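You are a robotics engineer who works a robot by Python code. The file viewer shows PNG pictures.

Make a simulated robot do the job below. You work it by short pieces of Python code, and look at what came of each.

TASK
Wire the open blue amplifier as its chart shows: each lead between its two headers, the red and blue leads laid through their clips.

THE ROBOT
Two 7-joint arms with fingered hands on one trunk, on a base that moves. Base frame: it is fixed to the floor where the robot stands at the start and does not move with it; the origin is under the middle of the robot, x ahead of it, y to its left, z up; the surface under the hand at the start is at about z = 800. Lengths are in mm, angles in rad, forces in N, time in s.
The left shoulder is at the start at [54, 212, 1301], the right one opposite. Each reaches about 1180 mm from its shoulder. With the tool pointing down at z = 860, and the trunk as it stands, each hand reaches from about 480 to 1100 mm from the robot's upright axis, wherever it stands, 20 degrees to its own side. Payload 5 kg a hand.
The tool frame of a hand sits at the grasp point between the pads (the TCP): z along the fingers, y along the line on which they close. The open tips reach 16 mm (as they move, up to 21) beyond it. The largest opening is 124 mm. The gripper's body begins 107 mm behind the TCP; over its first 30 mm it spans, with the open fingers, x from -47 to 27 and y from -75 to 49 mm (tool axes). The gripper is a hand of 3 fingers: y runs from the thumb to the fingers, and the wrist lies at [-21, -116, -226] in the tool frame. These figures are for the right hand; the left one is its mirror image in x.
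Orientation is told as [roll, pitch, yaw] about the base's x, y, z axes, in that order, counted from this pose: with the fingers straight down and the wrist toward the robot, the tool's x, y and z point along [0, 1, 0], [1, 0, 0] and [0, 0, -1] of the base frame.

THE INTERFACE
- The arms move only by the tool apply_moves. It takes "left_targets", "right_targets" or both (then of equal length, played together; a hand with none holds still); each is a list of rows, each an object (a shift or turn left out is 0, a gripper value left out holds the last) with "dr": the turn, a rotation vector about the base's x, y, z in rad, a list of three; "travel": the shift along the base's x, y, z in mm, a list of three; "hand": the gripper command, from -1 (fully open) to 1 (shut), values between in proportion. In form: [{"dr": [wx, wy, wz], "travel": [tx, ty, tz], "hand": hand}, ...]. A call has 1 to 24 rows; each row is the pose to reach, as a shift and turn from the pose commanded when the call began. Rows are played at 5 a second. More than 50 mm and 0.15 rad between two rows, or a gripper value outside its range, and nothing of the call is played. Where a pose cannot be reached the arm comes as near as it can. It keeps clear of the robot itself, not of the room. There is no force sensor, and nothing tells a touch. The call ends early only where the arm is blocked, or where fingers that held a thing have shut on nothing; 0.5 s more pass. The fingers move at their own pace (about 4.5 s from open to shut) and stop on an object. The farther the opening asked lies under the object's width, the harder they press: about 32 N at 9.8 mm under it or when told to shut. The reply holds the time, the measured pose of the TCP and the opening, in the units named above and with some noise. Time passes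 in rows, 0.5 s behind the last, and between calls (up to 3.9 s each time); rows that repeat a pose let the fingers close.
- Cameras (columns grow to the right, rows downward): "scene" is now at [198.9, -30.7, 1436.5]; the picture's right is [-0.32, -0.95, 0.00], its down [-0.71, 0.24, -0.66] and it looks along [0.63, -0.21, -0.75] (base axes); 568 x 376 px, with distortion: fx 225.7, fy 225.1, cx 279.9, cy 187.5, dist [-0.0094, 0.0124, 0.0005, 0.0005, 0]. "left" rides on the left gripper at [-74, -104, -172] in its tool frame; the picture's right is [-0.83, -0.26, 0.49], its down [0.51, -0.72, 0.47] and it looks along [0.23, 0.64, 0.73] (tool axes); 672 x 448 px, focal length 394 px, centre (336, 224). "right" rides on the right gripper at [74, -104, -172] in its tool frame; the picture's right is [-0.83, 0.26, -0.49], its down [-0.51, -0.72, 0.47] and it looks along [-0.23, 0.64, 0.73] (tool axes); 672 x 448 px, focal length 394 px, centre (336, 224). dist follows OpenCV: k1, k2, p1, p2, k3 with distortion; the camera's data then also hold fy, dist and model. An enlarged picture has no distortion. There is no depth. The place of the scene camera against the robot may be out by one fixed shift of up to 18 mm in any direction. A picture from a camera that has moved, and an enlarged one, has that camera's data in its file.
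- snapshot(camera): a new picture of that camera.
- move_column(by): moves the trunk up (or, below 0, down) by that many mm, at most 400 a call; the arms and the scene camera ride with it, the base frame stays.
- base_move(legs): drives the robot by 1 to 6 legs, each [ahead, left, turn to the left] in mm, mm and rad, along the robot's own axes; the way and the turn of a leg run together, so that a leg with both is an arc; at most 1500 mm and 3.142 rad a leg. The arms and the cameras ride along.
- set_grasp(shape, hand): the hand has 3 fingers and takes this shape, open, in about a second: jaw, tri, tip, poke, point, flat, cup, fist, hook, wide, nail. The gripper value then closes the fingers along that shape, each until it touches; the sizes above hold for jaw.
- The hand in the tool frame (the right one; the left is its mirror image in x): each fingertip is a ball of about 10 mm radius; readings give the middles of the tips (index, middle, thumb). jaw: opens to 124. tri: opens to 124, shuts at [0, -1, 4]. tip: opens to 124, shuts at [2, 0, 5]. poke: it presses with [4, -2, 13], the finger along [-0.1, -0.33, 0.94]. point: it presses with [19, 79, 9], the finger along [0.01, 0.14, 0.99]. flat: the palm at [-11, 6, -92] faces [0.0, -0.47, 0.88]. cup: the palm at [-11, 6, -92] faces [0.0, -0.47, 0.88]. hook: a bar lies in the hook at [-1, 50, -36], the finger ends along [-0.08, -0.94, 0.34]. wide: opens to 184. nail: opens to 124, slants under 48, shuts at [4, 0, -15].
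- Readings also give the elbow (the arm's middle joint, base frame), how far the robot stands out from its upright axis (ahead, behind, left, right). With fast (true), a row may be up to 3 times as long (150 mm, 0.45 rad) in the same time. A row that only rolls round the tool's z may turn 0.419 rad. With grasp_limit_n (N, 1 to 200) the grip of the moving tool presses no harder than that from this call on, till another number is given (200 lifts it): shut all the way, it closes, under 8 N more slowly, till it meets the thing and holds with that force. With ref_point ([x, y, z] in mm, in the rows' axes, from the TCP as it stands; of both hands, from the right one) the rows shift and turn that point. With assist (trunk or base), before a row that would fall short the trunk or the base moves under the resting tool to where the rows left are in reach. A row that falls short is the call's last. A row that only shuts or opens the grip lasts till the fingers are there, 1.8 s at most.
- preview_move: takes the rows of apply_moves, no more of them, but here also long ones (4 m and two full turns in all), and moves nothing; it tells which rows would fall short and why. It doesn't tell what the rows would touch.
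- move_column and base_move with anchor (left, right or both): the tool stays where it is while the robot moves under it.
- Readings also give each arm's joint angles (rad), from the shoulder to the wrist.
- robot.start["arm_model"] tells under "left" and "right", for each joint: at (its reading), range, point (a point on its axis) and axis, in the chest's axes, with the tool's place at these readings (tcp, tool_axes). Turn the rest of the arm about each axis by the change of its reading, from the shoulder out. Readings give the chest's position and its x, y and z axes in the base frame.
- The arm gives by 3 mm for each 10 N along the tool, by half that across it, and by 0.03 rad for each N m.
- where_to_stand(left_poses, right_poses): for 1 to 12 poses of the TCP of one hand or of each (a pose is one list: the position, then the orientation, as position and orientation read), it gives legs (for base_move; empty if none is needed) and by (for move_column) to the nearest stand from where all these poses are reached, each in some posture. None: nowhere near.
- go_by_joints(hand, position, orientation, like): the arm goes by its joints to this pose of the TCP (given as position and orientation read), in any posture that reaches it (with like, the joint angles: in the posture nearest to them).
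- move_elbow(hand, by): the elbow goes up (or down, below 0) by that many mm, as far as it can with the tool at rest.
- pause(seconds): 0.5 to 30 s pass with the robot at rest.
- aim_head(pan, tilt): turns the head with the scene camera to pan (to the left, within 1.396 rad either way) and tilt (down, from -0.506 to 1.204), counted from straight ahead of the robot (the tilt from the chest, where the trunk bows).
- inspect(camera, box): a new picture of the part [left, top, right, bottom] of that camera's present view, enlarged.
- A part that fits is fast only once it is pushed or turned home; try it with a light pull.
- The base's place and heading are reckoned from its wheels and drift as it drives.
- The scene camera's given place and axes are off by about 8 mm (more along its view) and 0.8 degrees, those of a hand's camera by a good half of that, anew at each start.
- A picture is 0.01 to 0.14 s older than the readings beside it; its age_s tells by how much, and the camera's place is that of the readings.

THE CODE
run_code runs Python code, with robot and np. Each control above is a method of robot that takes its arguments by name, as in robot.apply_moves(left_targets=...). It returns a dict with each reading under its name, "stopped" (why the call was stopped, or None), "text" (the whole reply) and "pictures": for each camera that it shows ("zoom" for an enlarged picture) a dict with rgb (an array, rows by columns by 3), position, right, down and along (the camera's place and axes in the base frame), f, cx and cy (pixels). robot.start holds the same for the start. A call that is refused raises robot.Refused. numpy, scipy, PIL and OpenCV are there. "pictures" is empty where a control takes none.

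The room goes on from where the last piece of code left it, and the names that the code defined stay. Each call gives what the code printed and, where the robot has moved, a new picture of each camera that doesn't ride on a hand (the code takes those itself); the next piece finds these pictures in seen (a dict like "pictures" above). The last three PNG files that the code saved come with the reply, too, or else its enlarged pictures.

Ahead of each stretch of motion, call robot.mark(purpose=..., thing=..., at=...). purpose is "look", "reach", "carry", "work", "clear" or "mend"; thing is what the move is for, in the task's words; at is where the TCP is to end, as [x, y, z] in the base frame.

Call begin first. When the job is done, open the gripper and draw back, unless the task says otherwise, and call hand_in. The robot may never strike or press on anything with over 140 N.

Request:
begin()

```text
The code runs in /workdir/runs/start0.
t: 0.0
left_position: [647.1, 220.7, 1128.2]
left_orientation: [-0.001, 0.0, 0.001]
left_width: 123.6
left_shape: jaw
left_fingertips: [[-9.9, 70.9, 4.7], [15.6, 70.4, 4.5], [-0.3, -72.0, 2.6]]
left_joint angles: [1.223, 0.81, -0.546, 2.203, 0.826, -1.819, 0.833]
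left_elbow: [332.3, 544.8, 1099.1]
right_position: [720.0, -417.7, 1121.4]
right_orientation: [0.001, -0.001, 0.0]
right_width: 123.6
right_shape: jaw
right_fingertips: [[8.6, 70.9, 4.3], [-16.5, 72.0, 4.6], [0.3, -73.2, 2.6]]
right_joint angles: [1.065, 0.318, 0.255, 1.894, 0.325, -2.007, -0.141]
right_elbow: [368.4, -366.7, 978.5]
trunk travel left (down, up): [-489.0, 74.0]
robot x, y, heading: [-1.8, -1.4, 0.0]
stands out: [815.0, 260.0, 639.0, 507.0]
chest position: [35.9, -0.2, 1307.3]
chest axes: [[0.9328, 0.0, -0.3603], [0.0, 1.0, 0.0], [0.3603, 0.0, 0.9328]]
head pan, tilt: [-0.323, 0.848]
at 0 s; pictures: scene
```

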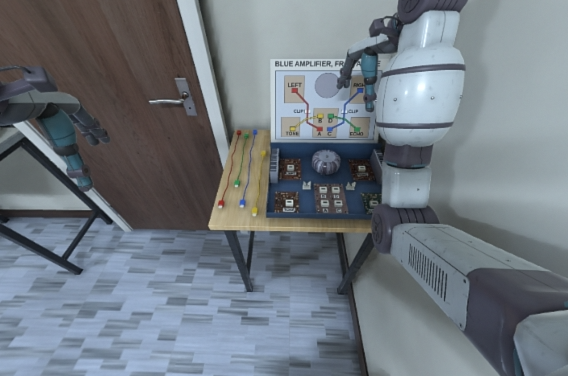

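```python
from PIL import Image
import json
print(robot.start.keys())
print({k:v for k,v in robot.start['pictures']['scene'].items() if k!='rgb'})
def sv(p,name): Image.fromarray(p['rgb']).save(name)
Z={}
for n,b in dict(chart=[262,50,392,145],amp=[262,135,392,225],leads=[200,120,290,225]).items():
    r=robot.inspect(camera='scene',box=b); p=r['pictures']['zoom']; Z[n]=p; sv(p,n+'.png'); print(p['rgb'].shape,{k:v for k,v in p.items() if k!='rgb'})
print(robot.start['arm_model'])
```

```text
dict_keys(['stopped', 'text', 't', 'left_position', 'left_orientation', 'left_width', 'left_shape', 'left_fingertips', 'left_joint angles', 'left_elbow', 'right_position', 'right_orientation', 'right_width', 'right_shape', 'right_fingertips', 'right_joint angles', 'right_elbow', 'trunk travel left (down, up)', 'robot x, y, heading', 'stands out', 'chest position', 'chest axes', 'head pan, tilt', 'pictures', 'arm_model'])
{'position': array([ 198.9,  -30.7, 1436.5]), 'right': array([-0.3169, -0.9485,  0.    ]), 'down': array([-0.7118,  0.2379, -0.6608]), 'along': array([ 0.6268, -0.2094, -0.7505]), 'f': 225.7, 'cx': 279.9, 'cy': 187.5, 'fy': 225.1, 'dist': array([-0.0094,  0.0124,  0.0005,  0.0005,  0.    ]), 'model': 'radial', 'age_s': 0.036}
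(377, 568, 3) {'position': array([ 198.9,  -30.7, 1436.5]), 'right': array([-0.3169, -0.9485,  0.    ]), 'down': array([-0.7118,  0.2379, -0.6608]), 'along': array([ 0.6268, -0.2094, -0.7505]), 'f': 888.6, 'cx': 98.3, 'cy': 544.2, 'age_s': 0.036}
(377, 568, 3) {'position': array([ 198.9,  -30.7, 1436.5]), 'right': array([-0.3169, -0.9485,  0.    ]), 'down': array([-0.7118,  0.2379, -0.6608]), 'along': array([ 0.6268, -0.2094, -0.7505]), 'f': 940.2, 'cx': 87.4, 'cy': 219.8, 'age_s': 0.036}
(377, 568, 3) {'position': array([ 198.9,  -30.7, 1436.5]), 'right': array([-0.3169, -0.9485,  0.    ]), 'down': array([-0.7118,  0.2379, -0.6608]), 'along': array([ 0.6268, -0.2094, -0.7505]), 'f': 805.7, 'cx': 408.9, 'cy': 242.2, 'age_s': 0.036}
{'left': {'at': [1.22365, 0.80931, -0.54699, 2.2033, 0.82606, -1.81863, 0.83305], 'range': [[-1.15192, 2.96706], [-0.40143, 2.56563], [-2.56563, 2.56563], [0.03491, 2.51327], [-2.86234, 2.86234], [-2.00713, 2.00713], [-3.00197, 3.00197]], 'point': [[20.0, 127.9, 0.0], [20.0, 211.7, 0.0], [113.1, 315.6, -33.7], [353.5, 545.1, -88.0], [405.3, 457.1, 16.0], [446.2, 241.7, 221.2], [492.9, 241.7, 192.2]], 'axis': [[0.0, -1.0, 0.0], [0.3401, 0.0, 0.9404], [-0.6488, -0.7238, 0.2347], [0.4045, -0.5893, -0.6994], [-0.1362, 0.7174, -0.6832], [-0.3908, -0.6727, -0.6283], [-0.8491, -0.0001, 0.5282]], 'slides': [False, False, False, False, False, False, False], 'tcp': [635.4, 220.4, 52.6], 'tool_axes': [[-0.0001, 1.0, 0.0], [0.9329, 0.0001, 0.3602], [0.3602, 0.0001, -0.9329]]}, 'right': {'at': [1.06535, 0.31817, 0.25499, 1.89333, 0.32515, -2.00678, -0.14172], 'range': [[-1.15192, 2.96706], [-0.40143, 2.56563], [-2.56563, 2.56563], [0.03491, 2.51327], [-2.86234, 2.86234], [-2.00713, 2.00713], [-3.00197, 3.00197]], 'point': [[20.0, -128.0, 0.0], [20.0, -211.7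, 0.0], [139.3, -256.6, -66.0], [431.9, -370.0, -188.2], [481.1, -401.5, -54.6], [515.7, -440.0, 241.1], [562.4, -440.0, 212.1]], 'axis': [[0.0, -1.0, 0.0], [-0.4842, 0.0, -0.875], [0.831, -0.3129, -0.4599], [-0.3871, -0.9191, -0.0742], [0.1155, -0.1281, 0.985], [-0.0746, -0.99, -0.12], [0.8491, 0.0001, -0.5283]], 'slides': [False, False, False, False, False, False, False], 'tcp': [705.0, -418.6, 72.5], 'tool_axes': [[-0.0001, 1.0, 0.0001], [0.9329, 0.0001, 0.3601], [0.3601, 0.0001, -0.9329]]}}
at 0 s; pictures: chart.png, amp.png, leads.png
```

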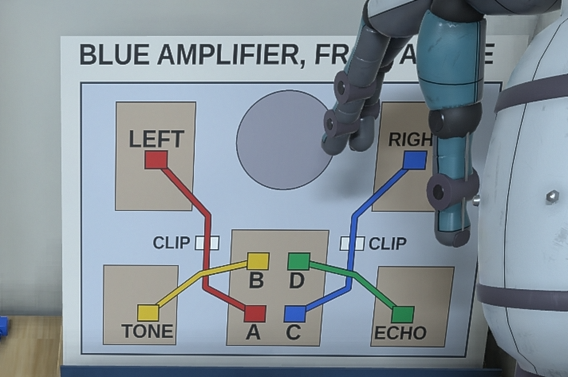

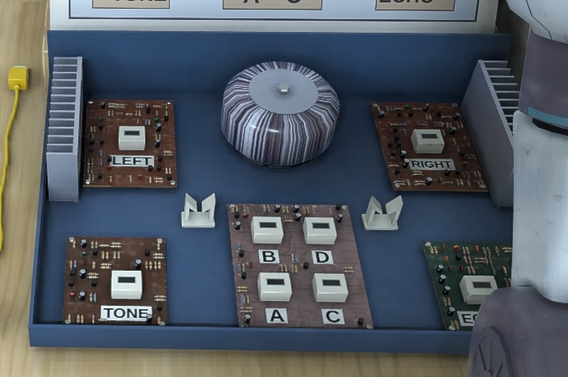

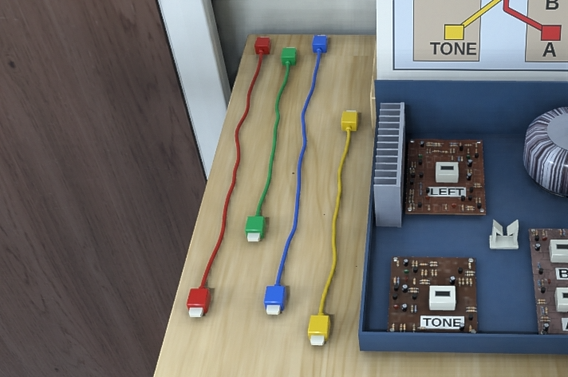

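```python
for c in ['left','right']:
    r=robot.snapshot(camera=c); p=r['pictures'][c]; Z[c+'0']=p; sv(p,c+'.png'); print(p['rgb'].shape,{k:v for k,v in p.items() if k!='rgb'})
r=robot.inspect(camera='scene',box=[210,175,270,220]); p=r['pictures']['zoom']; sv(p,'z.png'); Z['plugs']=p
```

```text
(448, 672, 3) {'position': array([ 544.2,  146.6, 1299.3]), 'right': array([-0.2615, -0.8307, -0.4915]), 'down': array([-0.722 ,  0.5063, -0.4716]), 'along': array([ 0.6406,  0.2316, -0.7322]), 'f': 394.1, 'cx': 336.0, 'cy': 224.0, 'age_s': 0.038}
(448, 672, 3) {'position': array([ 614.7, -345.7, 1294.5]), 'right': array([ 0.261 , -0.8302,  0.4925]), 'down': array([-0.7215, -0.5067, -0.4719]), 'along': array([ 0.6413, -0.2321, -0.7313]), 'f': 394.1, 'cx': 336.0, 'cy': 224.0, 'age_s': 0.024}
at 0 s; pictures: left.png, right.png, z.png
```

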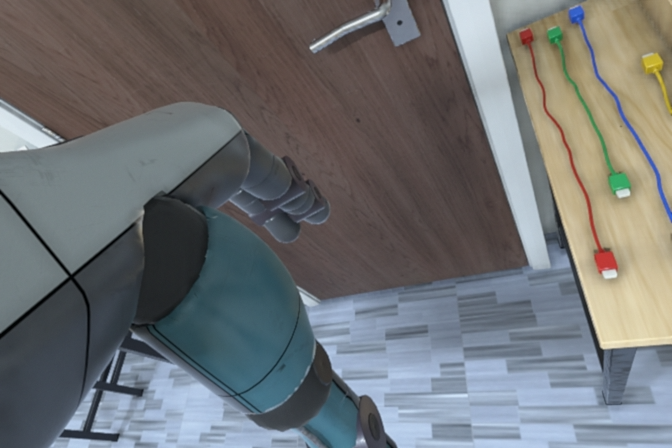

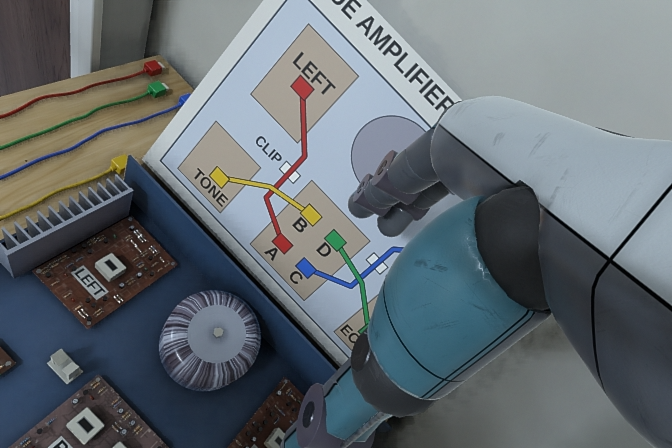

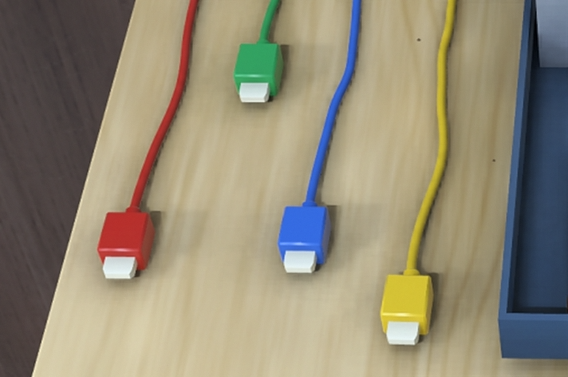

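```python
def insp(c,b,n=None):
    r=robot.inspect(camera=c,box=b); p=r['pictures']['zoom']
    if n: Z[n]=p; sv(p,n+'.png')
    return p
insp('left',[570,225,660,295],'l_red')
insp('right',[65,235,155,305],'r_left')
insp('right',[25,335,145,448],'r_clip')
```

```text
at 0 s; pictures: l_red.png, r_left.png, r_clip.png
```

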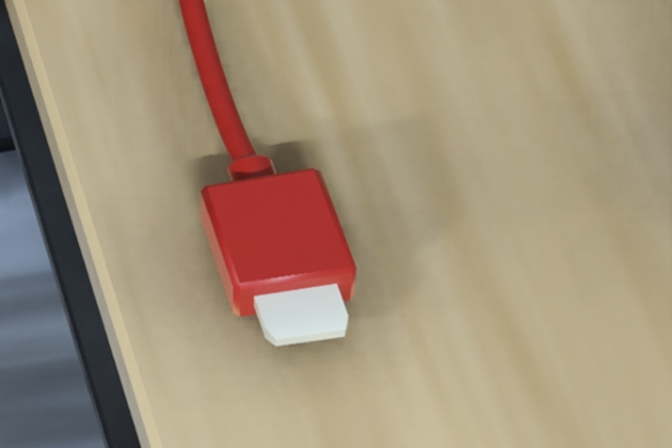

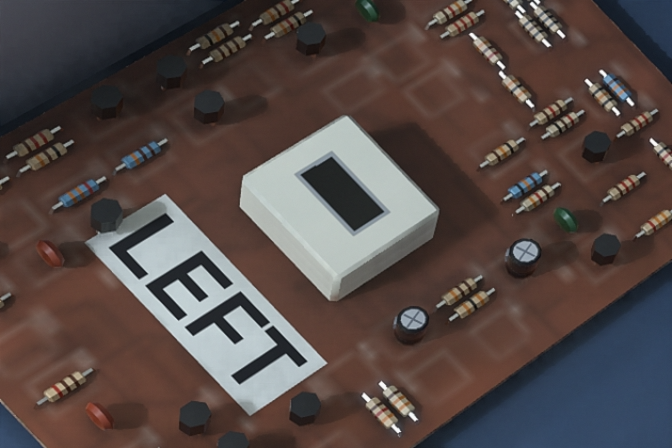

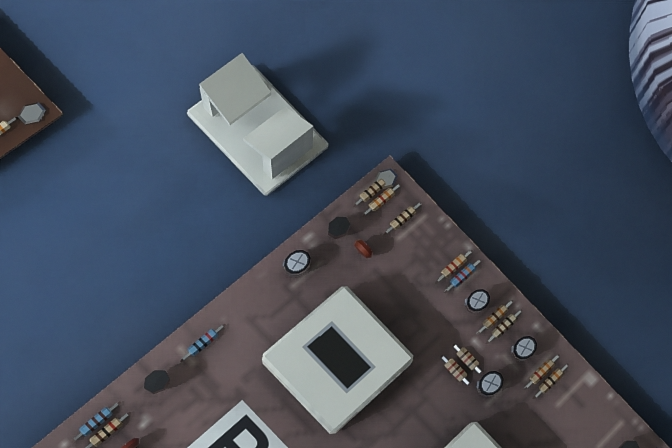

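```python
insp('right',[95,45,215,185],'r_far')
insp('left',[505,0,672,110],'l_far')
insp('scene',[295,172,325,197],'s_clip')
```

```text
at 0 s; pictures: r_far.png, l_far.png, s_clip.png
```

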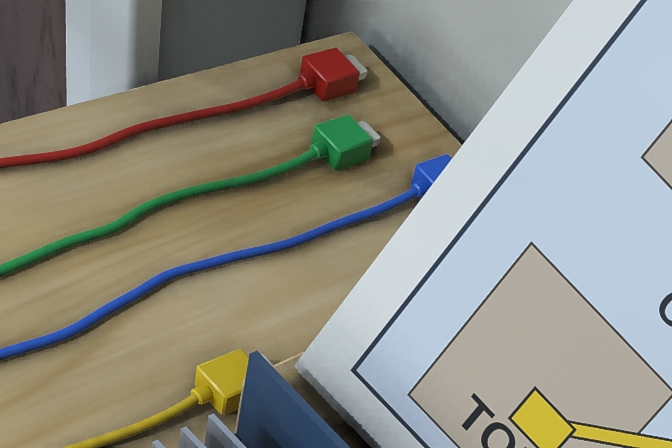

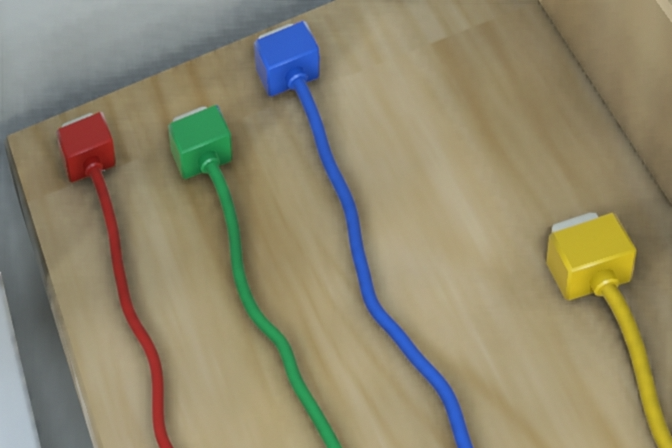

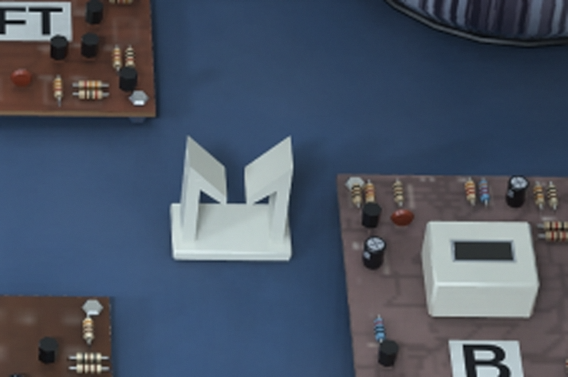

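```python
import cv2
from scipy.spatial.transform import Rotation as Rot
np.set_printoptions(precision=3,suppress=True,linewidth=150)
def ray(p,u,v):
    x=(u-p['cx'])/p['f']; y=(v-p['cy'])/p.get('fy',p['f'])
    if 'dist' in p:
        xy=cv2.undistortPoints(np.array([[[x,y]]],float),np.eye(3),np.array(p['dist']))[0,0]; x,y=xy
    d=np.array(p['along'])+x*np.array(p['right'])+y*np.array(p['down'])
    return np.array(p['position'],float),d/np.linalg.norm(d)
def onz(p,u,v,z):
    o,d=ray(p,u,v); return o+d*(z-o[2])/d[2]
def tri(obs):
    A=np.zeros((3,3));b=np.zeros(3);rs=[]
    for p,u,v in obs:
        o,d=ray(p,u,v); M=np.eye(3)-np.outer(d,d); A+=M;b+=M@o; rs.append((o,M))
    X=np.linalg.solve(A,b); return X,[round(float(np.linalg.norm(M@(X-o))),1) for o,M in rs]
def proj(p,X):
    d=np.array(X,float)-p['position']; z=d@p['along']
    return np.stack([p['cx']+p['f']*(d@p['right'])/z,p['cy']+p.get('fy',p['f'])*(d@p['down'])/z],-1)
print('LEFT',tri([(Z['amp'],132,133),(Z['r_left'],342,193)]))
print('B',tri([(Z['s_clip'],483,250),(Z['r_clip'],339,357)]))
print('red near top',tri([(Z['plugs'],124,230),(Z['l_red'],278,225)]))
print('red far top',tri([(Z['leads'],262,42),(Z['l_far'],85,133),(Z['r_far'],331,64)]))
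print('green far top',tri([(Z['leads'],289,53),(Z['l_far'],200,127),(Z['r_far'],343,131)]))
print('clip top L',tri([(Z['s_clip'],188,136),(Z['r_clip'],243,54)]))
print('clip base',tri([(Z['s_clip'],292,253),(Z['r_clip'],265,191)]))
for nm,uv in dict(tfl=(209,227),tfr=(370,229),tbl=(236,129)).items(): print(nm,onz(robot.start['pictures']['scene'],*uv,800))
insp('scene',[190,40,470,300],'wide')
```

```text
LEFT (array([ 789.923, -267.794,  839.453]), [4.3, 4.3])
B (array([ 649.393, -336.905,  837.867]), [5.5, 5.5])
red near top (array([721.233,  15.12 , 806.906]), [3.1, 3.1])
red far top (array([1113.13 , -127.617,  815.887]), [4.6, 3.9, 5.1])
green far top (array([1077.908, -154.965,  816.207]), [5.5, 4.2, 5.6])
clip top L (array([ 695.738, -281.508,  849.219]), [4.5, 4.5])
clip base (array([ 675.419, -301.267,  822.13 ]), [5.6, 5.6])
tfl [640.703  65.331 800.   ]
tfr [ 468.108 -427.892  800.   ]
tbl [1160.296 -125.914  800.   ]
at 0 s; pictures: wide.png
```

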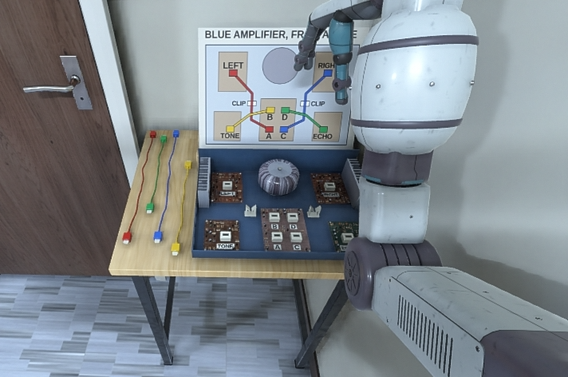

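```python
TH=-0.337
def mkT(th): return np.array([[np.cos(th),-np.sin(th),0],[np.sin(th),np.cos(th),0],[0,0,1]])
RT=mkT(TH)
def toT(X): return np.array(X)@RT
def toB(X): return np.array(X)@RT.T
S0=robot.start['pictures']['scene']
insp('scene',[300,220,420,376],'wall')
insp('scene',[0,40,140,220],'lhand')
insp('scene',[325,0,480,125],'rhand')
for n,uv in dict(LEFT=(132,133),RIGHT=(428,136),TONE=(126,280),ECHO=(482,285),B=(267,225),D=(320,225),A=(275,282),C=(331,283)).items(): print(n,toT(onz(Z['amp'],*uv,832)))
for n,uv in dict(rn=(199,297),rf=(262,42),gn=(257,222),gf=(289,53),bn=(275,294),bf=(320,41),yn=(318,324),yf=(350,118)).items(): print(n,toT(onz(Z['leads'],*uv,816)))
print(toT([0,0,0]),toT(robot.start['right_position']),toT(robot.start['right_elbow']))
```

```text
LEFT [838.536   4.533 832.   ]
RIGHT [ 838.495 -270.557  832.   ]
TONE [665.515  12.31  832.   ]
ECHO [ 664.605 -275.039  832.   ]
B [ 726.422 -108.637  832.   ]
D [ 727.079 -153.819  832.   ]
A [ 665.227 -108.277  832.   ]
C [ 664.866 -153.449  832.   ]
rn [670.545 246.943 816.   ]
rf [1091.717  242.79   816.   ]
gn [770.105 204.553 816.   ]
gf [1068.001  204.588  816.   ]
bn [675.273 173.822 816.   ]
bf [1095.067  166.805  816.   ]
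yn [640.289 128.89  816.   ]
yf [939.626 117.539 816.   ]
[0. 0. 0.] [ 817.616 -156.131 1121.4  ] [ 468.93  -224.259  978.5  ]
at 0 s; pictures: wall.png, lhand.png, rhand.png
```

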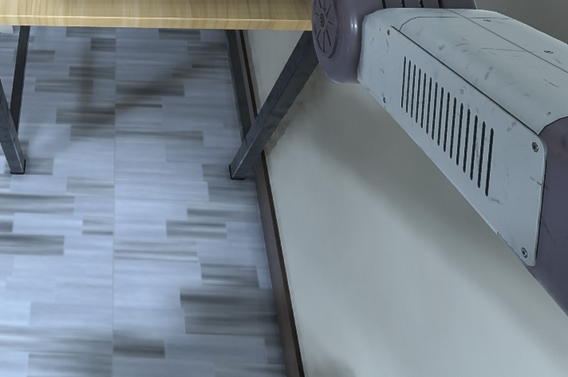

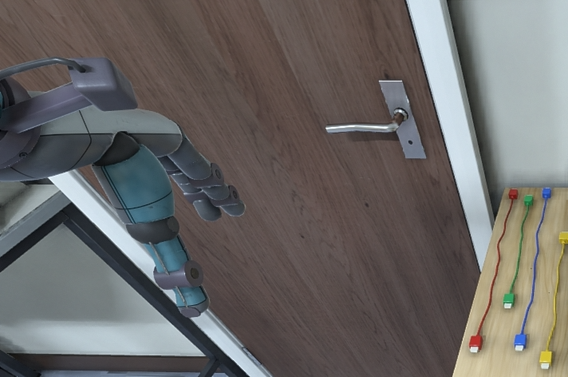

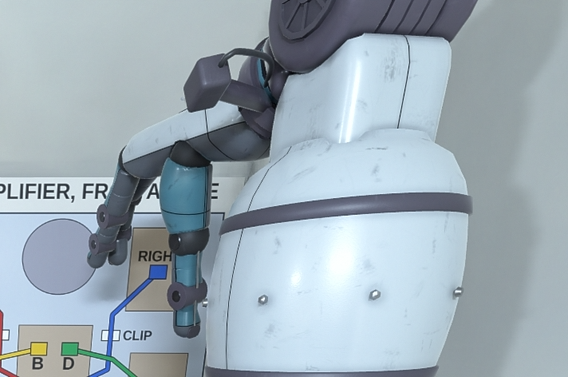

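```python
W=Z['wall']
for uv in [(252,170),(287,376),(238,40)]: print('wall',toT(onz(W,*uv,0)))
print('leg',toT(onz(W,236,179,0)),toT(onz(W,17,174,0)))
print('door base',toT(onz(S0,133,230,0)),toT(onz(S0,208,230,0)))
print('other table foot',toT(onz(S0,80,273,0)),toT(onz(S0,110,222,0)))
A=Z['amp']
for n,uv in dict(fl_bot=(29,346),fl_top=(30,324),bl_top=(48,31),br_top=(512,33)).items(): print(n,[toT(onz(A,*uv,z)) for z in (800,830,850,880)])
print('chart corner',toT(tri([(Z['chart'],80,355),(Z['r_far'],355,372)])[0]))
print('chart TONE tl',toT(tri([(Z['chart'],104,265),(Z['r_far'],531,243)])[0]))
print('chart LEFT tl',toT(tri([(Z['chart'],116,101),(Z['right0'],309,24)])[0]))
print('back wall top',toT(tri([(A,48,31),(Z['r_far'],254,352)])[0]))
print('toroid',toT(tri([(A,284,88),(Z['right0'],217,332)])[0]))
insp('right',[0,150,160,290],'r_sink')
insp('scene',[260,138,300,222],'s_sink')
insp('right',[330,120,470,250],'r_fing')
```

```text
wall [ 637.228 -361.248    0.   ]
wall [ 240.506 -360.26     0.   ]
wall [1002.16  -386.028    0.   ]
leg [ 615.361 -317.67     0.   ] [619.17 227.34   0.  ]
door base [1033.903 1119.932    0.   ] [1041.909  572.716    0.   ]
other table foot [ 719.776 1314.73     0.   ] [1099.805 1322.509    0.   ]
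fl_bot [array([621.959,  90.106, 800.   ]), array([601.97 ,  87.594, 830.   ]), array([588.644,  85.919, 850.   ]), array([568.656,  83.406, 880.   ])]
fl_top [array([643.5  ,  90.481, 800.   ]), array([622.496,  87.951, 830.   ]), array([608.493,  86.264, 850.   ]), array([587.489,  83.734, 880.   ])]
bl_top [array([1033.264,   92.135,  800.   ]), array([993.889,  89.527, 830.   ]), array([967.639,  87.788, 850.   ]), array([928.264,  85.18 , 880.   ])]
br_top [array([1037.109, -415.271,  800.   ]), array([ 997.553, -393.964,  830.   ]), array([ 971.183, -379.759,  850.   ]), array([ 931.627, -358.452,  880.   ])]
chart corner [940.014  68.204 887.296]
chart TONE tl [975.463  44.011 967.878]
chart LEFT tl [1043.442   32.732 1092.488]
back wall top [911.08   86.27  896.114]
toroid [ 849.127 -125.21   881.873]
at 0 s; pictures: r_sink.png, s_sink.png, r_fing.png
```

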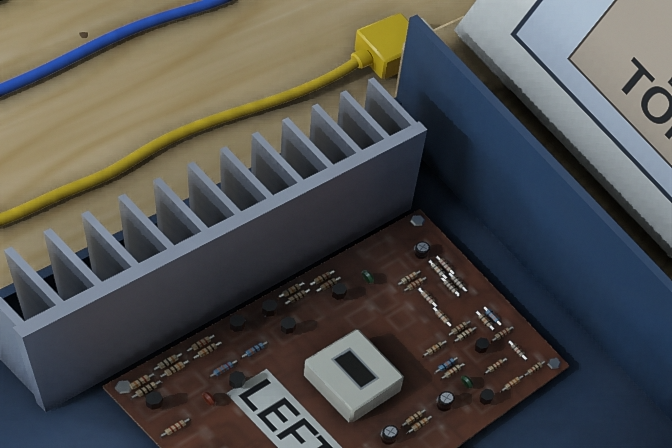

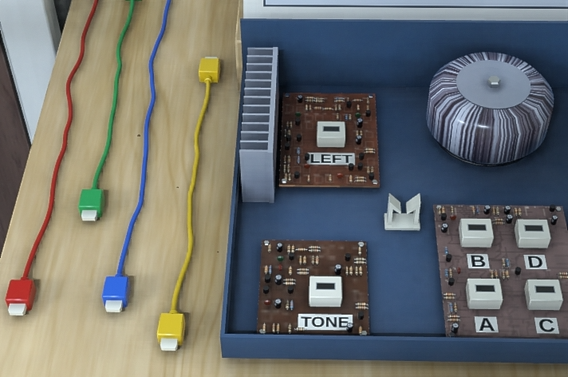

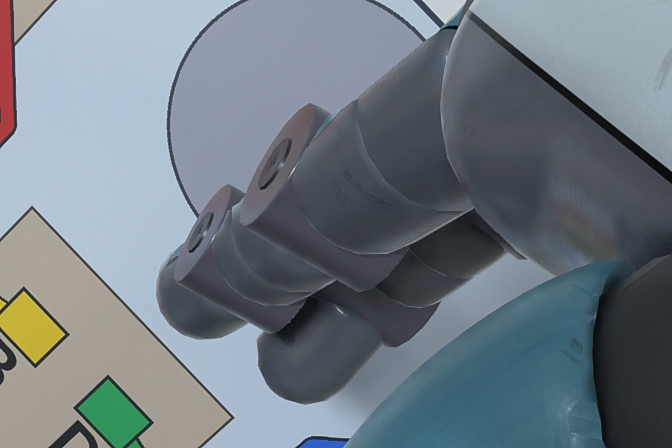

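```python
robot.mark(purpose='reach',thing='the plugs of the leads',at=[647,221,1128])
r=robot.set_grasp(shape='tip',hand='left')
r=robot.set_grasp(shape='tip',hand='right')
print(r['text']); ST=r
insp('scene',[0,60,130,200],'lhand')
insp('scene',[325,0,440,125],'rhand')
r=robot.snapshot(camera='right'); sv(r['pictures']['right'],'right.png'); print(r.keys())
```

```text
t: 1.8
left_position: [647.1, 220.7, 1128.2]
left_orientation: [-0.001, 0.0, 0.001]
left_width: 119.0
left_shape: tip
left_fingertips: [[-1.1, 67.1, 4.3], [13.0, -4.9, -57.0], [-0.3, -72.0, 2.6]]
left_joint angles: [1.223, 0.81, -0.546, 2.203, 0.826, -1.819, 0.833]
left_elbow: [332.3, 544.8, 1099.1]
right_position: [719.9, -417.7, 1121.4]
right_orientation: [0.001, -0.001, 0.0]
right_width: 119.0
right_shape: tip
right_fingertips: [[1.1, 66.3, 4.5], [-12.1, -4.2, -50.7], [0.3, -73.2, 2.6]]
right_joint angles: [1.065, 0.318, 0.255, 1.894, 0.325, -2.007, -0.141]
right_elbow: [368.4, -366.7, 978.5]
trunk travel left (down, up): [-489.0, 74.0]
robot x, y, heading: [-1.8, -1.4, 0.0]
stands out: [799.0, 260.0, 639.0, 507.0]
chest position: [35.9, -0.2, 1307.3]
chest axes: [[0.9328, 0.0, -0.3603], [0.0, 1.0, 0.0], [0.3603, 0.0, 0.9328]]
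head pan, tilt: [-0.323, 0.848]
dict_keys(['stopped', 'text', 'taken', 'pictures'])
at 2 s; pictures: scene, lhand.png, rhand.png, right.png
```

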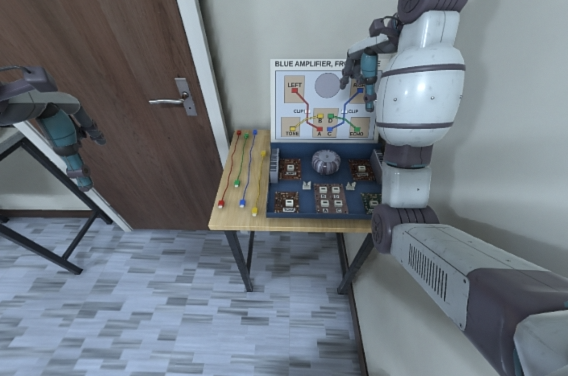

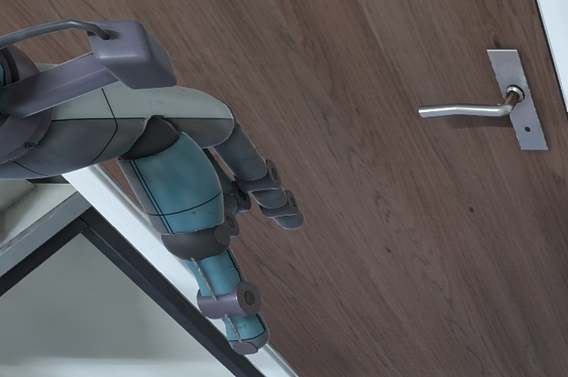

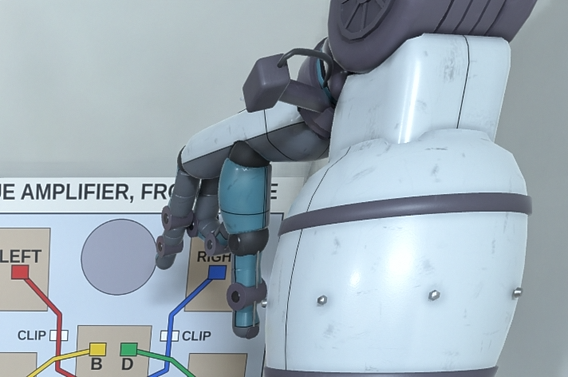

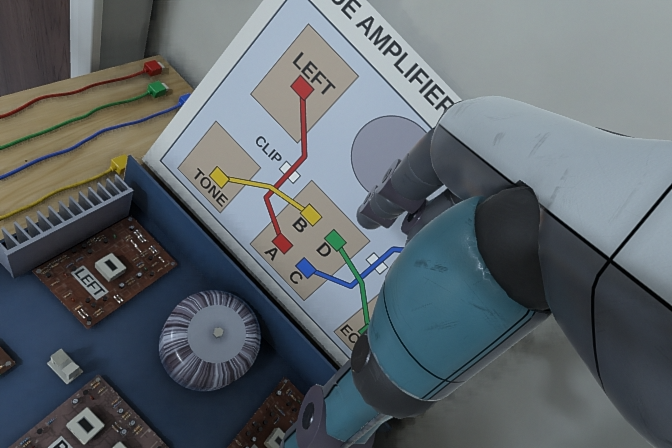

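```python
L0=Z['left0'];LH=Z['lhand']
for n,o in dict(handle_end=[(L0,313,47),(LH,421,112)],plate_bl=[(L0,397,46),(LH,521,149)],plate_br=[(L0,420,36),(LH,548,149)]).items():
    X,e=tri(o);print(n,toT(X),e)
print('frame foot',toT(onz(L0,551,268,0)),toT(onz(L0,530,268,0)), 'wall',toT(onz(L0,548,240,0)))
for n,o in dict(sink_back_top=[(Z['s_sink'],278,47),(Z['r_sink'],427,128)],sink_front_top=[(Z['s_sink'],273,149),(Z['r_sink'],21,335)],sink_front_bot=[(Z['s_sink'],274,202),(Z['r_sink'],45,409)],hdr=[(Z['s_sink'],331,129),(Z['r_sink'],353,369)],yfar=[(Z['s_sink'],209,66),(Z['l_far'],592,240)]).items():
    X,e=tri(o);print(n,toT(X),e)
p=Z['l_red']
c=[toT(onz(p,*uv,816)) for uv in [(201,186),(319,169),(356,267),(234,283)]];print(np.array(c))
c=[toT(onz(p,*uv,810.5)) for uv in [(254,296),(337,284),(347,315),(345,329),(275,339),(266,329)]];print(np.array(c))
p=Z['r_left']
c=[toT(onz(p,*uv,834)) for uv in [(242,176),(347,115),(439,210),(335,276),(300,174),(332,157),(384,211),(352,230),(294,174),(332,152),(389,211),(353,235)]];print(np.array(c))
AM=robot.start['arm_model']
def fk(h,q,full=False):
    m=AM[h]; R=np.eye(3); t=np.zeros(3); pts=[];axs=[]
    for i in range(7):
        p=np.array(m['point'][i]);a=np.array(m['axis'][i]);a=a/np.linalg.norm(a)
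        pts.append(R@p+t);axs.append(R@a)
        Ri=cv2.Rodrigues(a*(q[i]-m['at'][i]))[0]
        t=R@(p-Ri@p)+t; R=R@Ri
    P=R@np.array(m['tcp'])+t; Rt=R@np.array(m['tool_axes']).T
    return (P,Rt,np.array(pts),np.array(axs)) if full else (P,Rt)
for h in AM:
    P,Rt,pts,axs=fk(h,np.zeros(7),True);print(h,P,pts,axs,Rt)
```

```text
handle_end [ 987.845  533.451 1016.773] [0.6, 0.6]
plate_bl [1037.503  435.125  929.388] [1.9, 1.9]
plate_br [1052.13   399.467  919.918] [2.8, 2.8]
frame foot [1018.445  296.357    0.   ] [1030.678  354.489    0.   ] wall [1115.605  282.3      0.   ]
sink_back_top [892.949  54.475 880.84 ] [3.7, 3.7]
sink_front_top [765.262  55.909 881.329] [3.2, 3.2]
sink_front_bot [766.234  56.751 819.568] [4.5, 4.5]
hdr [833.417   8.681 839.72 ] [4.2, 4.2]
yfar [951.54  120.567 803.095] [2.8, 2.8]
[[678.634 264.624 816.   ]
 [677.881 247.144 816.   ]
 [659.228 247.263 816.   ]
 [659.928 264.856 816.   ]]
[[659.22  262.08  810.5  ]
 [658.972 249.94  810.5  ]
 [653.241 250.184 810.5  ]
 [650.854 251.178 810.5  ]
 [650.998 261.314 810.5  ]
 [653.008 262.065 810.5  ]]
[[828.42   25.974 834.   ]
 [847.515  25.373 834.   ]
 [847.394   2.32  834.   ]
 [827.86    2.792 834.   ]
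 [835.237  20.931 834.   ]
 [840.879  20.466 834.   ]
 [840.776   7.524 834.   ]
 [834.909   7.813 834.   ]
 [834.548  21.488 834.   ]
 [841.453  21.213 834.   ]
 [841.361   7.042 834.   ]
 [834.462   6.99  834.   ]]
left [  -23.102   190.54  -1169.624] [[  20.     127.9      0.   ]
 [  20.     211.7      0.   ]
 [  19.99   211.725 -143.522]
 [  55.949  211.778 -478.362]
 [  20.002  211.716 -619.61 ]
 [  20.082  211.778 -919.905]
 [  20.126  211.817 -974.876]] [[ 0. -1.  0.]
 [ 1.  0.  0.]
 [-0. -0.  1.]
 [-0. -1. -0.]
 [-0. -0.  1.]
 [ 0. -1. -0.]
 [-0. -0.  1.]] [[ 0.     0.799 -0.602]
 [ 1.     0.     0.   ]
 [ 0.    -0.602 -0.799]]
right [  -23.114  -190.387 -1169.687] [[  20.    -128.       0.   ]
 [  20.    -211.7      0.   ]
 [  20.018 -211.695 -143.543]
 [  55.942 -211.743 -478.381]
 [  19.993 -211.739 -619.695]
 [  20.049 -211.785 -919.891]
 [  20.094 -211.78  -974.863]] [[ 0. -1.  0.]
 [-1.  0. -0.]
 [-0. -0. -1.]
 [-0. -1.  0.]
 [-0.  0. -1.]
 [-0. -1. -0.]
 [-0.  0. -1.]] [[ 0.     0.799 -0.602]
 [ 1.     0.     0.   ]
 [ 0.    -0.602 -0.799]]
at 2 s; pictures: none, as the robot has not moved
```

```python
R0=np.array([[0,1,0],[1,0,0],[0,0,-1]],float).T
def o2R(o): return Rot.from_euler('xyz',o).as_matrix()@R0
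def R2o(R): return Rot.from_matrix(R@R0.T).as_euler('xyz')
def RTool(s,a,yaw=0):
    # table frame; s=-1 wrist left, +1 wrist right; a>0: hand leans toward the robot
    a=np.radians(a); z=np.array([np.sin(a),0,-np.cos(a)]); y=np.array([0,s,0.]); x=np.cross(y,z)
    return mkT(np.radians(yaw))@np.stack([x,y,z],1)
h='left'
Rc=o2R(ST[h+'_orientation']);Pc=np.array(ST[h+'_position'])
Rg=RT@RTool(-1,-45);Pg=toB([670,247,850])
r=robot.preview_move(left_targets=[dict(travel=list(Pg-Pc),dr=list(Rot.from_matrix(Rg@Rc.T).as_rotvec()))]);print(r)
def pose(P,R): return list(map(float,toB(P)))+list(map(float,R2o(RT@R)))
Lp=[pose([670,247,815],RTool(-1,-45)),pose([770,204,815],RTool(-1,-45)),pose([838,-270,850],RTool(-1,45)),pose([665,-108,850],RTool(-1,45)),pose([665,12,850],RTool(-1,45)),pose([665,-275,850],RTool(-1,45))]
Rp=[pose([950,243,815],RTool(-1,45)),pose([838,4,850],RTool(1,45)),pose([665,-153,850],RTool(1,45))]
print(robot.where_to_stand(left_poses=Lp,right_poses=Rp))
```

```text
{'stopped': None, 'text': 'every row is in reach\nleft fingertips at the last pose, as now bent (base frame): [[689.0, -51.0, 848.0], [763.0, 0.0, 881.0], [737.0, 80.0, 848.0]]', 'every row is in reach': '', 'left fingertips at the last pose, as now bent (base frame)': [[689.0, -51.0, 848.0], [763.0, 0.0, 881.0], [737.0, 80.0, 848.0]], 'pictures': {}}
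{'stopped': None, 'text': 'legs: [[75.0, 75.0, 0.0], [0.0, 0.0, -0.262]]\nby: -400.0', 'legs': [[75.0, 75.0, 0.0], [0.0, 0.0, -0.262]], 'by': -400.0, 'pictures': {}}
at 2 s; pictures: scene
```

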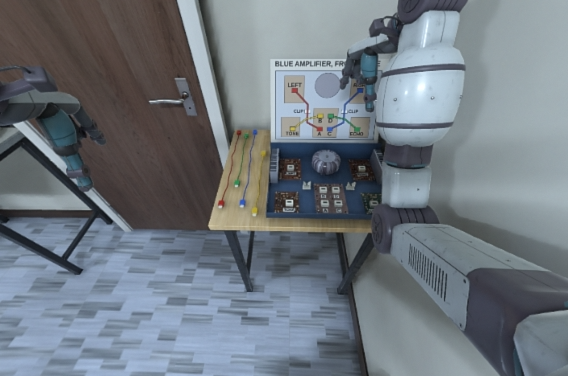

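```python
from scipy.optimize import least_squares
LIM={h:np.array(AM[h]['range']) for h in AM}
CH_R=np.array(ST['chest axes']).T; CH_P=np.array([37.7,1.2,1307.3])
def chestT(u,v,hd,dz=0):
    Rz=mkT(hd); return np.array([u,v,dz])+Rz@CH_P, Rz@CH_R
def fkT(h,q,ch):
    P,R,pts,axs=fk(h,q,True); cp,cR=ch
    return cp+cR@P,cR@R,cp+pts@cR.T,axs@cR.T
def rv(R): return cv2.Rodrigues(np.array(R,float))[0].ravel()
def ikstep(h,q,Pg,Rg,ch,it=30,qpref=None,kp=0):
    q=np.array(q,float)
    for _ in range(it):
        P,R,pts,axs=fkT(h,q,ch)
        e=np.r_[(Pg-P)/300,rv(Rg@R.T)]
        if np.linalg.norm(e)<1e-4: break
        J=np.vstack([np.cross(axs,P-pts).T/300,axs.T])
        free=np.ones(7,bool)
        for k in range(3):
            Jf=J*free
            dq=Jf.T@np.linalg.solve(Jf@Jf.T+1e-4*np.eye(6),e)
            bad=((q<=LIM[h][:,0]+1e-6)&(dq<0))|((q>=LIM[h][:,1]-1e-6)&(dq>0))
            if not bad.any(): break
            free&=~bad
        n=np.abs(dq).max()
        if n>0.4:dq*=0.4/n
        q=np.clip(q+dq,LIM[h][:,0],LIM[h][:,1])
    P,R,pts,axs=fkT(h,q,ch)
    return q,np.linalg.norm(np.r_[(Pg-P)/300,rv(Rg@R.T)]),pts
def iks(h,P,R,ch,n=25):
    out=[];rng=np.random.default_rng(0)
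    for i in range(n):
        q0=np.array([0.8,0.6,0,1.5,0,0,0])+rng.uniform(-1,1,7)*[1,0.9,1.5,0.8,2.5,1.8,2.8]
        q,e,pts=ikstep(h,np.clip(q0,LIM[h][:,0],LIM[h][:,1]),np.array(P,float),R,ch,40)
        if e<1e-3: out.append((q,pts))
    return out
tests=[('left','red near',[670,247,812],RTool(-1,-45)),('left','green near',[770,204,812],RTool(-1,-45)),('left','RIGHT',[838,-270,850],RTool(-1,45)),('left','A',[665,-108,850],RTool(-1,45)),('left','TONE',[665,12,850],RTool(-1,45)),('left','ECHO',[665,-275,850],RTool(-1,45)),
('right','far',[950,243,812],RTool(-1,45)),('right','LEFT',[838,4,850],RTool(1,45)),('right','C',[665,-153,850],RTool(1,45)),('left','C wr',[665,-153,850],RTool(1,45)),('right','D back',[727,-153,850],RTool(-1,-40)),('right','near',[670,247,812],RTool(-1,-45))]
import time;t=time.time()
ch=chestT(100,200,-0.1)
for h,n,P,R in tests:
    s=iks(h,P,R,ch,16); s.sort(key=lambda x:x[1][3][2]); print(h,n,len(s))
    for q,pts in s[::max(1,len(s)//4)]: print('   ',q.round(2),pts[3].round())
print(time.time()-t)
```

```text
left red near 11
    [ 0.94  0.47 -0.63  1.39 -1.49  1.78  2.55] [457. 577. 950.]
    [ 1.03  0.55 -0.81  1.39 -1.36  1.66  2.54] [475. 606. 982.]
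    [ 1.06  0.58 -0.89  1.39  1.84 -1.62 -0.62] [483. 616. 996.]
    [ 1.59  0.69 -1.78  1.39  2.42 -1.21 -0.87] [ 569.  644. 1159.]
    [ 2.    0.45 -2.54  1.39 -0.01  1.05  1.81] [ 634.  552. 1297.]
    [ 2.01 -0.37  2.57  1.39 -1.84 -1.61 -2.05] [ 614.  208. 1301.]
left green near 9
    [ 1.15  0.28 -0.64  0.98 -1.58  1.84  2.4 ] [534. 483. 989.]
    [ 1.22  0.35 -0.85  0.98 -1.39  1.73  2.4 ] [ 549.  510. 1015.]
    [ 1.39  0.44 -1.28  0.98  2.09 -1.54 -0.81] [ 579.  540. 1075.]
    [ 1.8  -0.4   2.22  0.98 -1.56 -1.84 -1.79] [ 604.  204. 1216.]
    [ 1.91  0.26 -2.57  0.98  0.12  1.29  1.82] [ 652.  462. 1257.]
left RIGHT 11
    [ 0.92 -0.4  -0.65  1.15  0.01 -0.86 -0.97] [408. 175. 948.]
    [ 0.95 -0.37 -0.7   1.15  0.03 -0.85 -0.92] [420. 186. 950.]
    [ 1.32 -0.14 -1.32  1.15 -2.85  0.78  2.85] [ 551.  265. 1035.]
    [ 1.38 -0.13 -1.4   1.15 -2.82  0.76  2.93] [ 566.  269. 1054.]
    [ 1.6  -0.13 -1.74  1.15 -2.73  0.67 -3.  ] [ 607.  264. 1140.]
    [ 1.8  -0.2  -2.05  1.15 -2.69  0.58 -2.66] [ 619.  236. 1221.]
left A 4
    [ 0.59 -0.04 -0.84  1.9  -0.02 -1.12 -0.84] [301. 346. 841.]
    [ 0.68  0.03 -0.93  1.9   0.   -1.12 -0.71] [342. 374. 851.]
    [ 0.31 -0.39 -0.54  1.9  -0.09 -1.1  -1.37] [161. 209. 863.]
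    [ 1.15  0.23 -1.4   1.9   0.08 -1.1  -0.1 ] [520. 447. 967.]
left TONE 5
    [ 0.43  0.05 -0.63  2.1   0.13 -1.15 -1.06] [238. 404. 824.]
    [ 0.5   0.14 -0.71  2.1   0.13 -1.14 -0.93] [272. 439. 831.]
    [ 0.52  0.16 -0.74  2.1   0.13 -1.13 -0.9 ] [283. 449. 834.]
    [ 0.21 -0.36 -0.36  2.1   0.08 -1.2  -1.6 ] [124. 231. 857.]
    [ 1.05  0.47 -1.31  2.1   0.12 -1.05 -0.19] [480. 565. 963.]
left ECHO 8
    [ 0.6  -0.4  -0.82  1.52 -0.23 -1.   -0.89] [277. 184. 887.]
    [ 0.86 -0.22 -1.09  1.52 -0.1  -1.06 -0.51] [395. 248. 903.]
    [ 1.71 -0.18 -1.95  1.52 -2.86  0.97 -2.58] [ 613.  245. 1180.]
    [ 1.71 -0.18 -1.95  1.52 -2.86  0.97 -2.58] [ 613.  245. 1181.]
right far 11
    [ 0.87 -0.35 -0.53  1.12  2.19  1.47 -0.8 ] [392. 139. 926.]
    [ 0.84 -0.4  -0.44  1.12 -1.04 -1.41  2.31] [381. 160. 927.]
    [ 0.84 -0.4  -0.43  1.12  2.09  1.41 -0.84] [380. 162. 927.]
    [ 1.04 -0.16 -0.91  1.12 -0.54 -1.65  2.54] [452.  56. 947.]
    [ 1.73 -0.11 -2.11  1.12  0.75 -1.57 -3.  ] [ 599.   23. 1185.]
    [ 1.73 -0.11 -2.11  1.12  0.75 -1.57 -3.  ] [ 599.   23. 1185.]
right LEFT 11
    [ 0.63  0.16 -0.05  1.8  -2.28  1.33  1.38] [ 285. -104.  853.]
    [ 0.74 -0.37  0.45  1.8   0.45 -1.69 -2.22] [343. 124. 891.]
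    [ 0.78  0.61 -0.53  1.8  -2.05  0.9   1.69] [ 297. -292.  943.]
    [ 0.86  0.71 -0.69  1.8   1.14 -0.79 -1.37] [ 309. -328.  980.]
    [ 0.95  0.78 -0.83  1.8  -1.97  0.69  1.83] [ 321. -352. 1014.]
    [ 1.87  0.85 -2.09  1.8   0.46 -0.1  -0.06] [ 436. -386. 1258.]
right C 13
    [ 0.55 -0.17  0.65  2.06  0.8  -1.94 -2.22] [254.  31. 838.]
    [ 0.25  0.54  0.15  2.06 -1.88  1.22  1.34] [  98. -264.  892.]
    [ 0.23  0.75  0.02  2.06 -1.79  1.01  1.4 ] [  90. -337.  948.]
    [-1.15  1.82  0.84  2.06 -0.4   0.07  0.54] [ 233. -484. 1283.]
    [ 2.2  -0.09  2.56  2.06  2.04  1.56 -0.88] [ 605.  -39. 1394.]
left C wr 0
right D back 9
    [ 1.   -0.33  0.36  1.33 -1.45 -2.01  0.61] [443. 100. 951.]
    [ 1.   -0.34  0.37  1.33  1.68  2.   -2.53] [444. 103. 952.]
    [ 1.02 -0.38  0.44  1.33  1.62  1.95 -2.53] [448. 119. 962.]
    [ 1.03 -0.4   0.47  1.33 -1.55 -1.93  0.61] [449. 125. 966.]
    [ 1.86  0.52 -2.04  1.33 -1.64  1.97 -1.09] [ 541. -265. 1249.]
right near 2
    [ 1.76 -0.14 -2.08  1.02 -1.23  2.01 -0.77] [ 601.   37. 1198.]
    [ 1.76 -0.14 -2.08  1.02 -1.23  2.01 -0.77] [ 601.   37. 1198.]
1.1201937198638916
at 2 s; pictures: none, as the robot has not moved
```

```python
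tests=[('left','rn',[670,247,812],RTool(-1,-45),[1.06,.58,-.89,1.39,1.84,-1.62,-.62]),('left','gn',[770,204,812],RTool(-1,-45),[1.39,.44,-1.28,.98,2.09,-1.54,-.81]),
('left','pull',[520,247,850],RTool(-1,0),[1,.6,-.9,1.9,1.2,-1.2,-.6]),
('left','RIGHT',[838,-270,850],RTool(-1,45),[1.3,-.14,-1.3,1.15,.3,-.78,-.3]),('left','TONE',[665,12,850],RTool(-1,45),[.8,.3,-1,2.1,.13,-1.1,-.5]),('left','ECHO',[665,-275,850],RTool(-1,45),[.86,-.22,-1.09,1.52,-.1,-1.06,-.51]),('left','Bback',[727,-108,850],RTool(-1,-35),[1.3,0.2,-1.2,1.2,1.8,-1.2,-.8]),
('right','far',[950,243,812],RTool(-1,45),[1.04,-.16,-.91,1.12,-.54,-1.65,2.54]),('right','LEFT',[838,4,850],RTool(1,45),[.63,.16,-.05,1.8,.86,-1.33,-1.76]),('right','C',[665,-153,850],RTool(1,45),[.3,.4,.2,2.06,1.2,-1.3,-1.8]),('right','clip',[735,-207,830],RTool(-1,20),[1,.3,-.5,1.7,-.5,-1.9,1.5])]
def margin(h,q): return min((q-LIM[h][:,0]).min(),(LIM[h][:,1]-q).min())
for st in [(100,200,-0.1),(100,280,-0.2),(130,280,-0.2),(130,300,-0.3),(160,350,-0.35),(130,250,-0.15)]:
    ch=chestT(*st);print(st)
    for h,n,P,R,q0 in tests:
        q,e,pts=ikstep(h,q0,np.array(P,float),R,ch,60);print('   ',h,n,'ok' if e<1e-3 else 'FAIL',q.round(2),round(margin(h,q),2),pts[3].round())
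```

```text
(100, 200, -0.1)
    left rn ok [ 1.06  0.58 -0.89  1.39  1.84 -1.62 -0.62] 0.39 [483. 616. 996.]
    left gn ok [ 1.39  0.44 -1.28  0.98  2.09 -1.54 -0.81] 0.46 [ 579.  540. 1075.]
    left pull ok [ 0.76  0.94 -0.84  2.33  1.16 -1.13 -0.42] 0.18 [ 351.  760. 1026.]
    left RIGHT ok [ 1.31 -0.15 -1.31  1.15  0.28 -0.78 -0.31] 0.26 [ 550.  265. 1033.]
    left TONE ok [ 0.77  0.36 -1.01  2.1   0.13 -1.09 -0.52] 0.41 [389. 528. 887.]
    left ECHO ok [ 0.86 -0.22 -1.09  1.52 -0.1  -1.06 -0.51] 0.18 [394. 247. 903.]
    left Bback ok [ 1.42  0.04 -1.24  0.96  1.82 -1.3  -0.56] 0.44 [ 596.  349. 1072.]
    right far ok [ 1.04 -0.16 -0.91  1.12 -0.54 -1.65  2.54] 0.24 [452.  56. 947.]
    right LEFT ok [ 0.63  0.16 -0.05  1.8   0.86 -1.33 -1.76] 0.56 [ 285. -104.  853.]
    right C ok [ 0.27  0.44  0.21  2.06  1.22 -1.33 -1.84] 0.46 [ 108. -224.  869.]
    right clip ok [ 0.57  0.37 -0.24  1.96 -0.29 -1.83  1.71] 0.18 [ 241. -194.  868.]
(100, 280, -0.2)
    left rn ok [ 1.04  0.58 -0.87  1.43  1.82 -1.53 -0.54] 0.48 [515. 658. 989.]
    left gn ok [ 1.37  0.46 -1.26  1.02  2.1  -1.46 -0.74] 0.55 [ 606.  582. 1071.]
    left pull ok [ 0.77  0.85 -0.87  2.34  1.02 -1.17 -0.24] 0.17 [416. 781. 999.]
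    left RIGHT ok [ 1.35 -0.22 -1.27  0.96  0.25 -0.74 -0.27] 0.18 [ 549.  263. 1053.]
    left TONE ok [ 0.78  0.27 -1.    2.02  0.04 -1.13 -0.47] 0.49 [419. 533. 878.]
    left ECHO ok [ 0.92 -0.31 -1.03  1.34 -0.16 -1.02 -0.45] 0.09 [406. 258. 928.]
    left Bback ok [ 1.44 -0.01 -1.22  0.84  1.82 -1.26 -0.55] 0.39 [ 607.  357. 1082.]
    right far ok [ 1.02 -0.12 -0.93  1.19 -0.52 -1.59  2.48] 0.29 [429.  84. 939.]
    right LEFT ok [ 0.71  0.18 -0.06  1.69  0.96 -1.36 -1.86] 0.59 [283. -59. 868.]
    right C ok [ 0.39  0.49  0.17  1.9   1.31 -1.38 -1.94] 0.61 [ 112. -173.  882.]
    right clip ok [ 0.63  0.4  -0.24  1.86 -0.22 -1.72  1.64] 0.28 [ 226. -140.  880.]
(130, 280, -0.2)
    left rn ok [ 1.    0.61 -0.87  1.52  1.82 -1.49 -0.5 ] 0.51 [530. 674. 984.]
    left gn ok [ 1.34  0.52 -1.26  1.15  2.09 -1.41 -0.69] 0.6 [ 626.  607. 1066.]
    left pull ok [ 0.74  0.86 -0.89  2.4   0.96 -1.17 -0.2 ] 0.12 [434. 785. 996.]
    left RIGHT ok [ 1.31 -0.21 -1.28  1.05  0.2  -0.8  -0.23] 0.19 [ 574.  272. 1039.]
    left TONE ok [ 0.74  0.27 -1.02  2.07 -0.01 -1.17 -0.45] 0.45 [433. 534. 870.]
    left ECHO ok [ 0.88 -0.31 -1.06  1.39 -0.2  -1.05 -0.43] 0.09 [421. 259. 919.]
    left Bback ok [ 1.41  0.04 -1.24  0.98  1.8  -1.22 -0.47] 0.44 [ 636.  379. 1069.]
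    right far ok [ 0.98 -0.08 -0.95  1.29 -0.53 -1.64  2.47] 0.32 [439.  72. 923.]
    right LEFT ok [ 0.65  0.2  -0.05  1.77  0.96 -1.38 -1.84] 0.6 [286. -60. 859.]
    right C ok [ 0.32  0.5   0.21  1.96  1.33 -1.38 -1.95] 0.55 [ 113. -171.  882.]
    right clip ok [ 0.57  0.42 -0.22  1.94 -0.21 -1.74  1.64] 0.27 [ 228. -145.  876.]
(130, 300, -0.3)
    left rn ok [ 0.94  0.69 -0.83  1.57  1.84 -1.43 -0.48] 0.57 [550. 692. 990.]
    left gn ok [ 1.31  0.62 -1.24  1.22  2.11 -1.35 -0.66] 0.65 [ 644.  625. 1069.]
    left pull ok [ 0.69  0.91 -0.86  2.43  0.91 -1.14 -0.11] 0.09 [ 469.  795. 1007.]
    left RIGHT ok [ 1.32 -0.14 -1.24  1.07  0.18 -0.82 -0.2 ] 0.26 [ 589.  276. 1038.]
    left TONE ok [ 0.73  0.29 -0.97  2.08 -0.05 -1.19 -0.41] 0.43 [453. 537. 870.]
    left ECHO ok [ 0.9  -0.28 -1.    1.39 -0.22 -1.07 -0.4 ] 0.13 [433. 262. 920.]
    left Bback ok [ 1.4   0.13 -1.21  1.03  1.79 -1.19 -0.43] 0.53 [ 654.  390. 1067.]
    right far ok [ 0.99 -0.14 -0.99  1.25 -0.53 -1.6   2.45] 0.26 [425.  89. 929.]
    right LEFT ok [ 0.71  0.16 -0.12  1.69  0.97 -1.39 -1.88] 0.56 [285. -44. 867.]
    right C ok [ 0.44  0.49  0.1   1.89  1.33 -1.41 -1.97] 0.6 [ 117. -155.  883.]
    right clip ok [ 0.65  0.37 -0.29  1.87 -0.21 -1.7   1.6 ] 0.31 [ 225. -121.  878.]
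(160, 350, -0.35)
    left rn ok [ 0.91  0.69 -0.83  1.65  1.8  -1.35 -0.4 ] 0.66 [589. 724. 982.]
    left gn ok [ 1.28  0.64 -1.24  1.32  2.09 -1.26 -0.58] 0.75 [ 682.  661. 1063.]
    left pull ok [ 0.69  0.81 -0.91  2.45  0.77 -1.21  0.02] 0.06 [522. 794. 976.]
    left RIGHT ok [ 1.32 -0.2  -1.22  0.99  0.13 -0.84 -0.15] 0.2 [ 603.  279. 1043.]
    left TONE ok [ 0.71  0.21 -0.99  2.04 -0.14 -1.24 -0.38] 0.47 [479. 537. 861.]
    left ECHO ok [ 0.91 -0.35 -0.98  1.29 -0.29 -1.06 -0.34] 0.06 [450. 269. 933.]
    left Bback ok [ 1.4   0.11 -1.22  1.04  1.77 -1.13 -0.37] 0.51 [ 685.  406. 1065.]
    right far ok [ 0.94 -0.07 -1.    1.38 -0.52 -1.6   2.41] 0.33 [420.  99. 911.]
    right LEFT ok [ 0.71  0.2  -0.11  1.69  1.04 -1.42 -1.93] 0.59 [290. -17. 869.]
    right C ok [ 0.46  0.53  0.11  1.83  1.41 -1.44 -2.04] 0.57 [ 123. -122.  894.]
    right clip ok [ 0.64  0.41 -0.27  1.87 -0.16 -1.65  1.56] 0.36 [221. -90. 883.]
(130, 250, -0.15)
    left rn ok [ 1.01  0.6  -0.88  1.51  1.82 -1.53 -0.53] 0.48 [516. 658. 986.]
    left gn ok [ 1.35  0.5  -1.27  1.13  2.09 -1.44 -0.72] 0.56 [ 613.  592. 1067.]
    left pull ok [ 0.74  0.88 -0.88  2.39  1.02 -1.16 -0.27] 0.12 [ 407.  779. 1004.]
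    left RIGHT ok [ 1.3  -0.19 -1.3   1.12  0.22 -0.81 -0.25] 0.21 [ 572.  272. 1032.]
    left TONE ok [ 0.74  0.29 -1.03  2.1   0.02 -1.15 -0.48] 0.42 [420. 531. 872.]
    left ECHO ok [ 0.85 -0.29 -1.09  1.45 -0.18 -1.07 -0.45] 0.12 [415. 255. 910.]
    left Bback ok [ 1.41  0.04 -1.25  1.01  1.8  -1.24 -0.48] 0.44 [ 629.  374. 1066.]
    right far ok [ 0.98 -0.09 -0.93  1.28 -0.54 -1.67  2.49] 0.31 [450.  60. 924.]
    right LEFT ok [ 0.61  0.19 -0.03  1.82  0.93 -1.36 -1.8 ] 0.59 [287. -78. 853.]
    right C ok [ 0.26  0.48  0.25  2.03  1.3  -1.36 -1.91] 0.49 [ 110. -191.  878.]
    right clip ok [ 0.54  0.42 -0.21  1.98 -0.23 -1.78  1.67] 0.23 [ 233. -167.  872.]
at 2 s; pictures: none, as the robot has not moved
```

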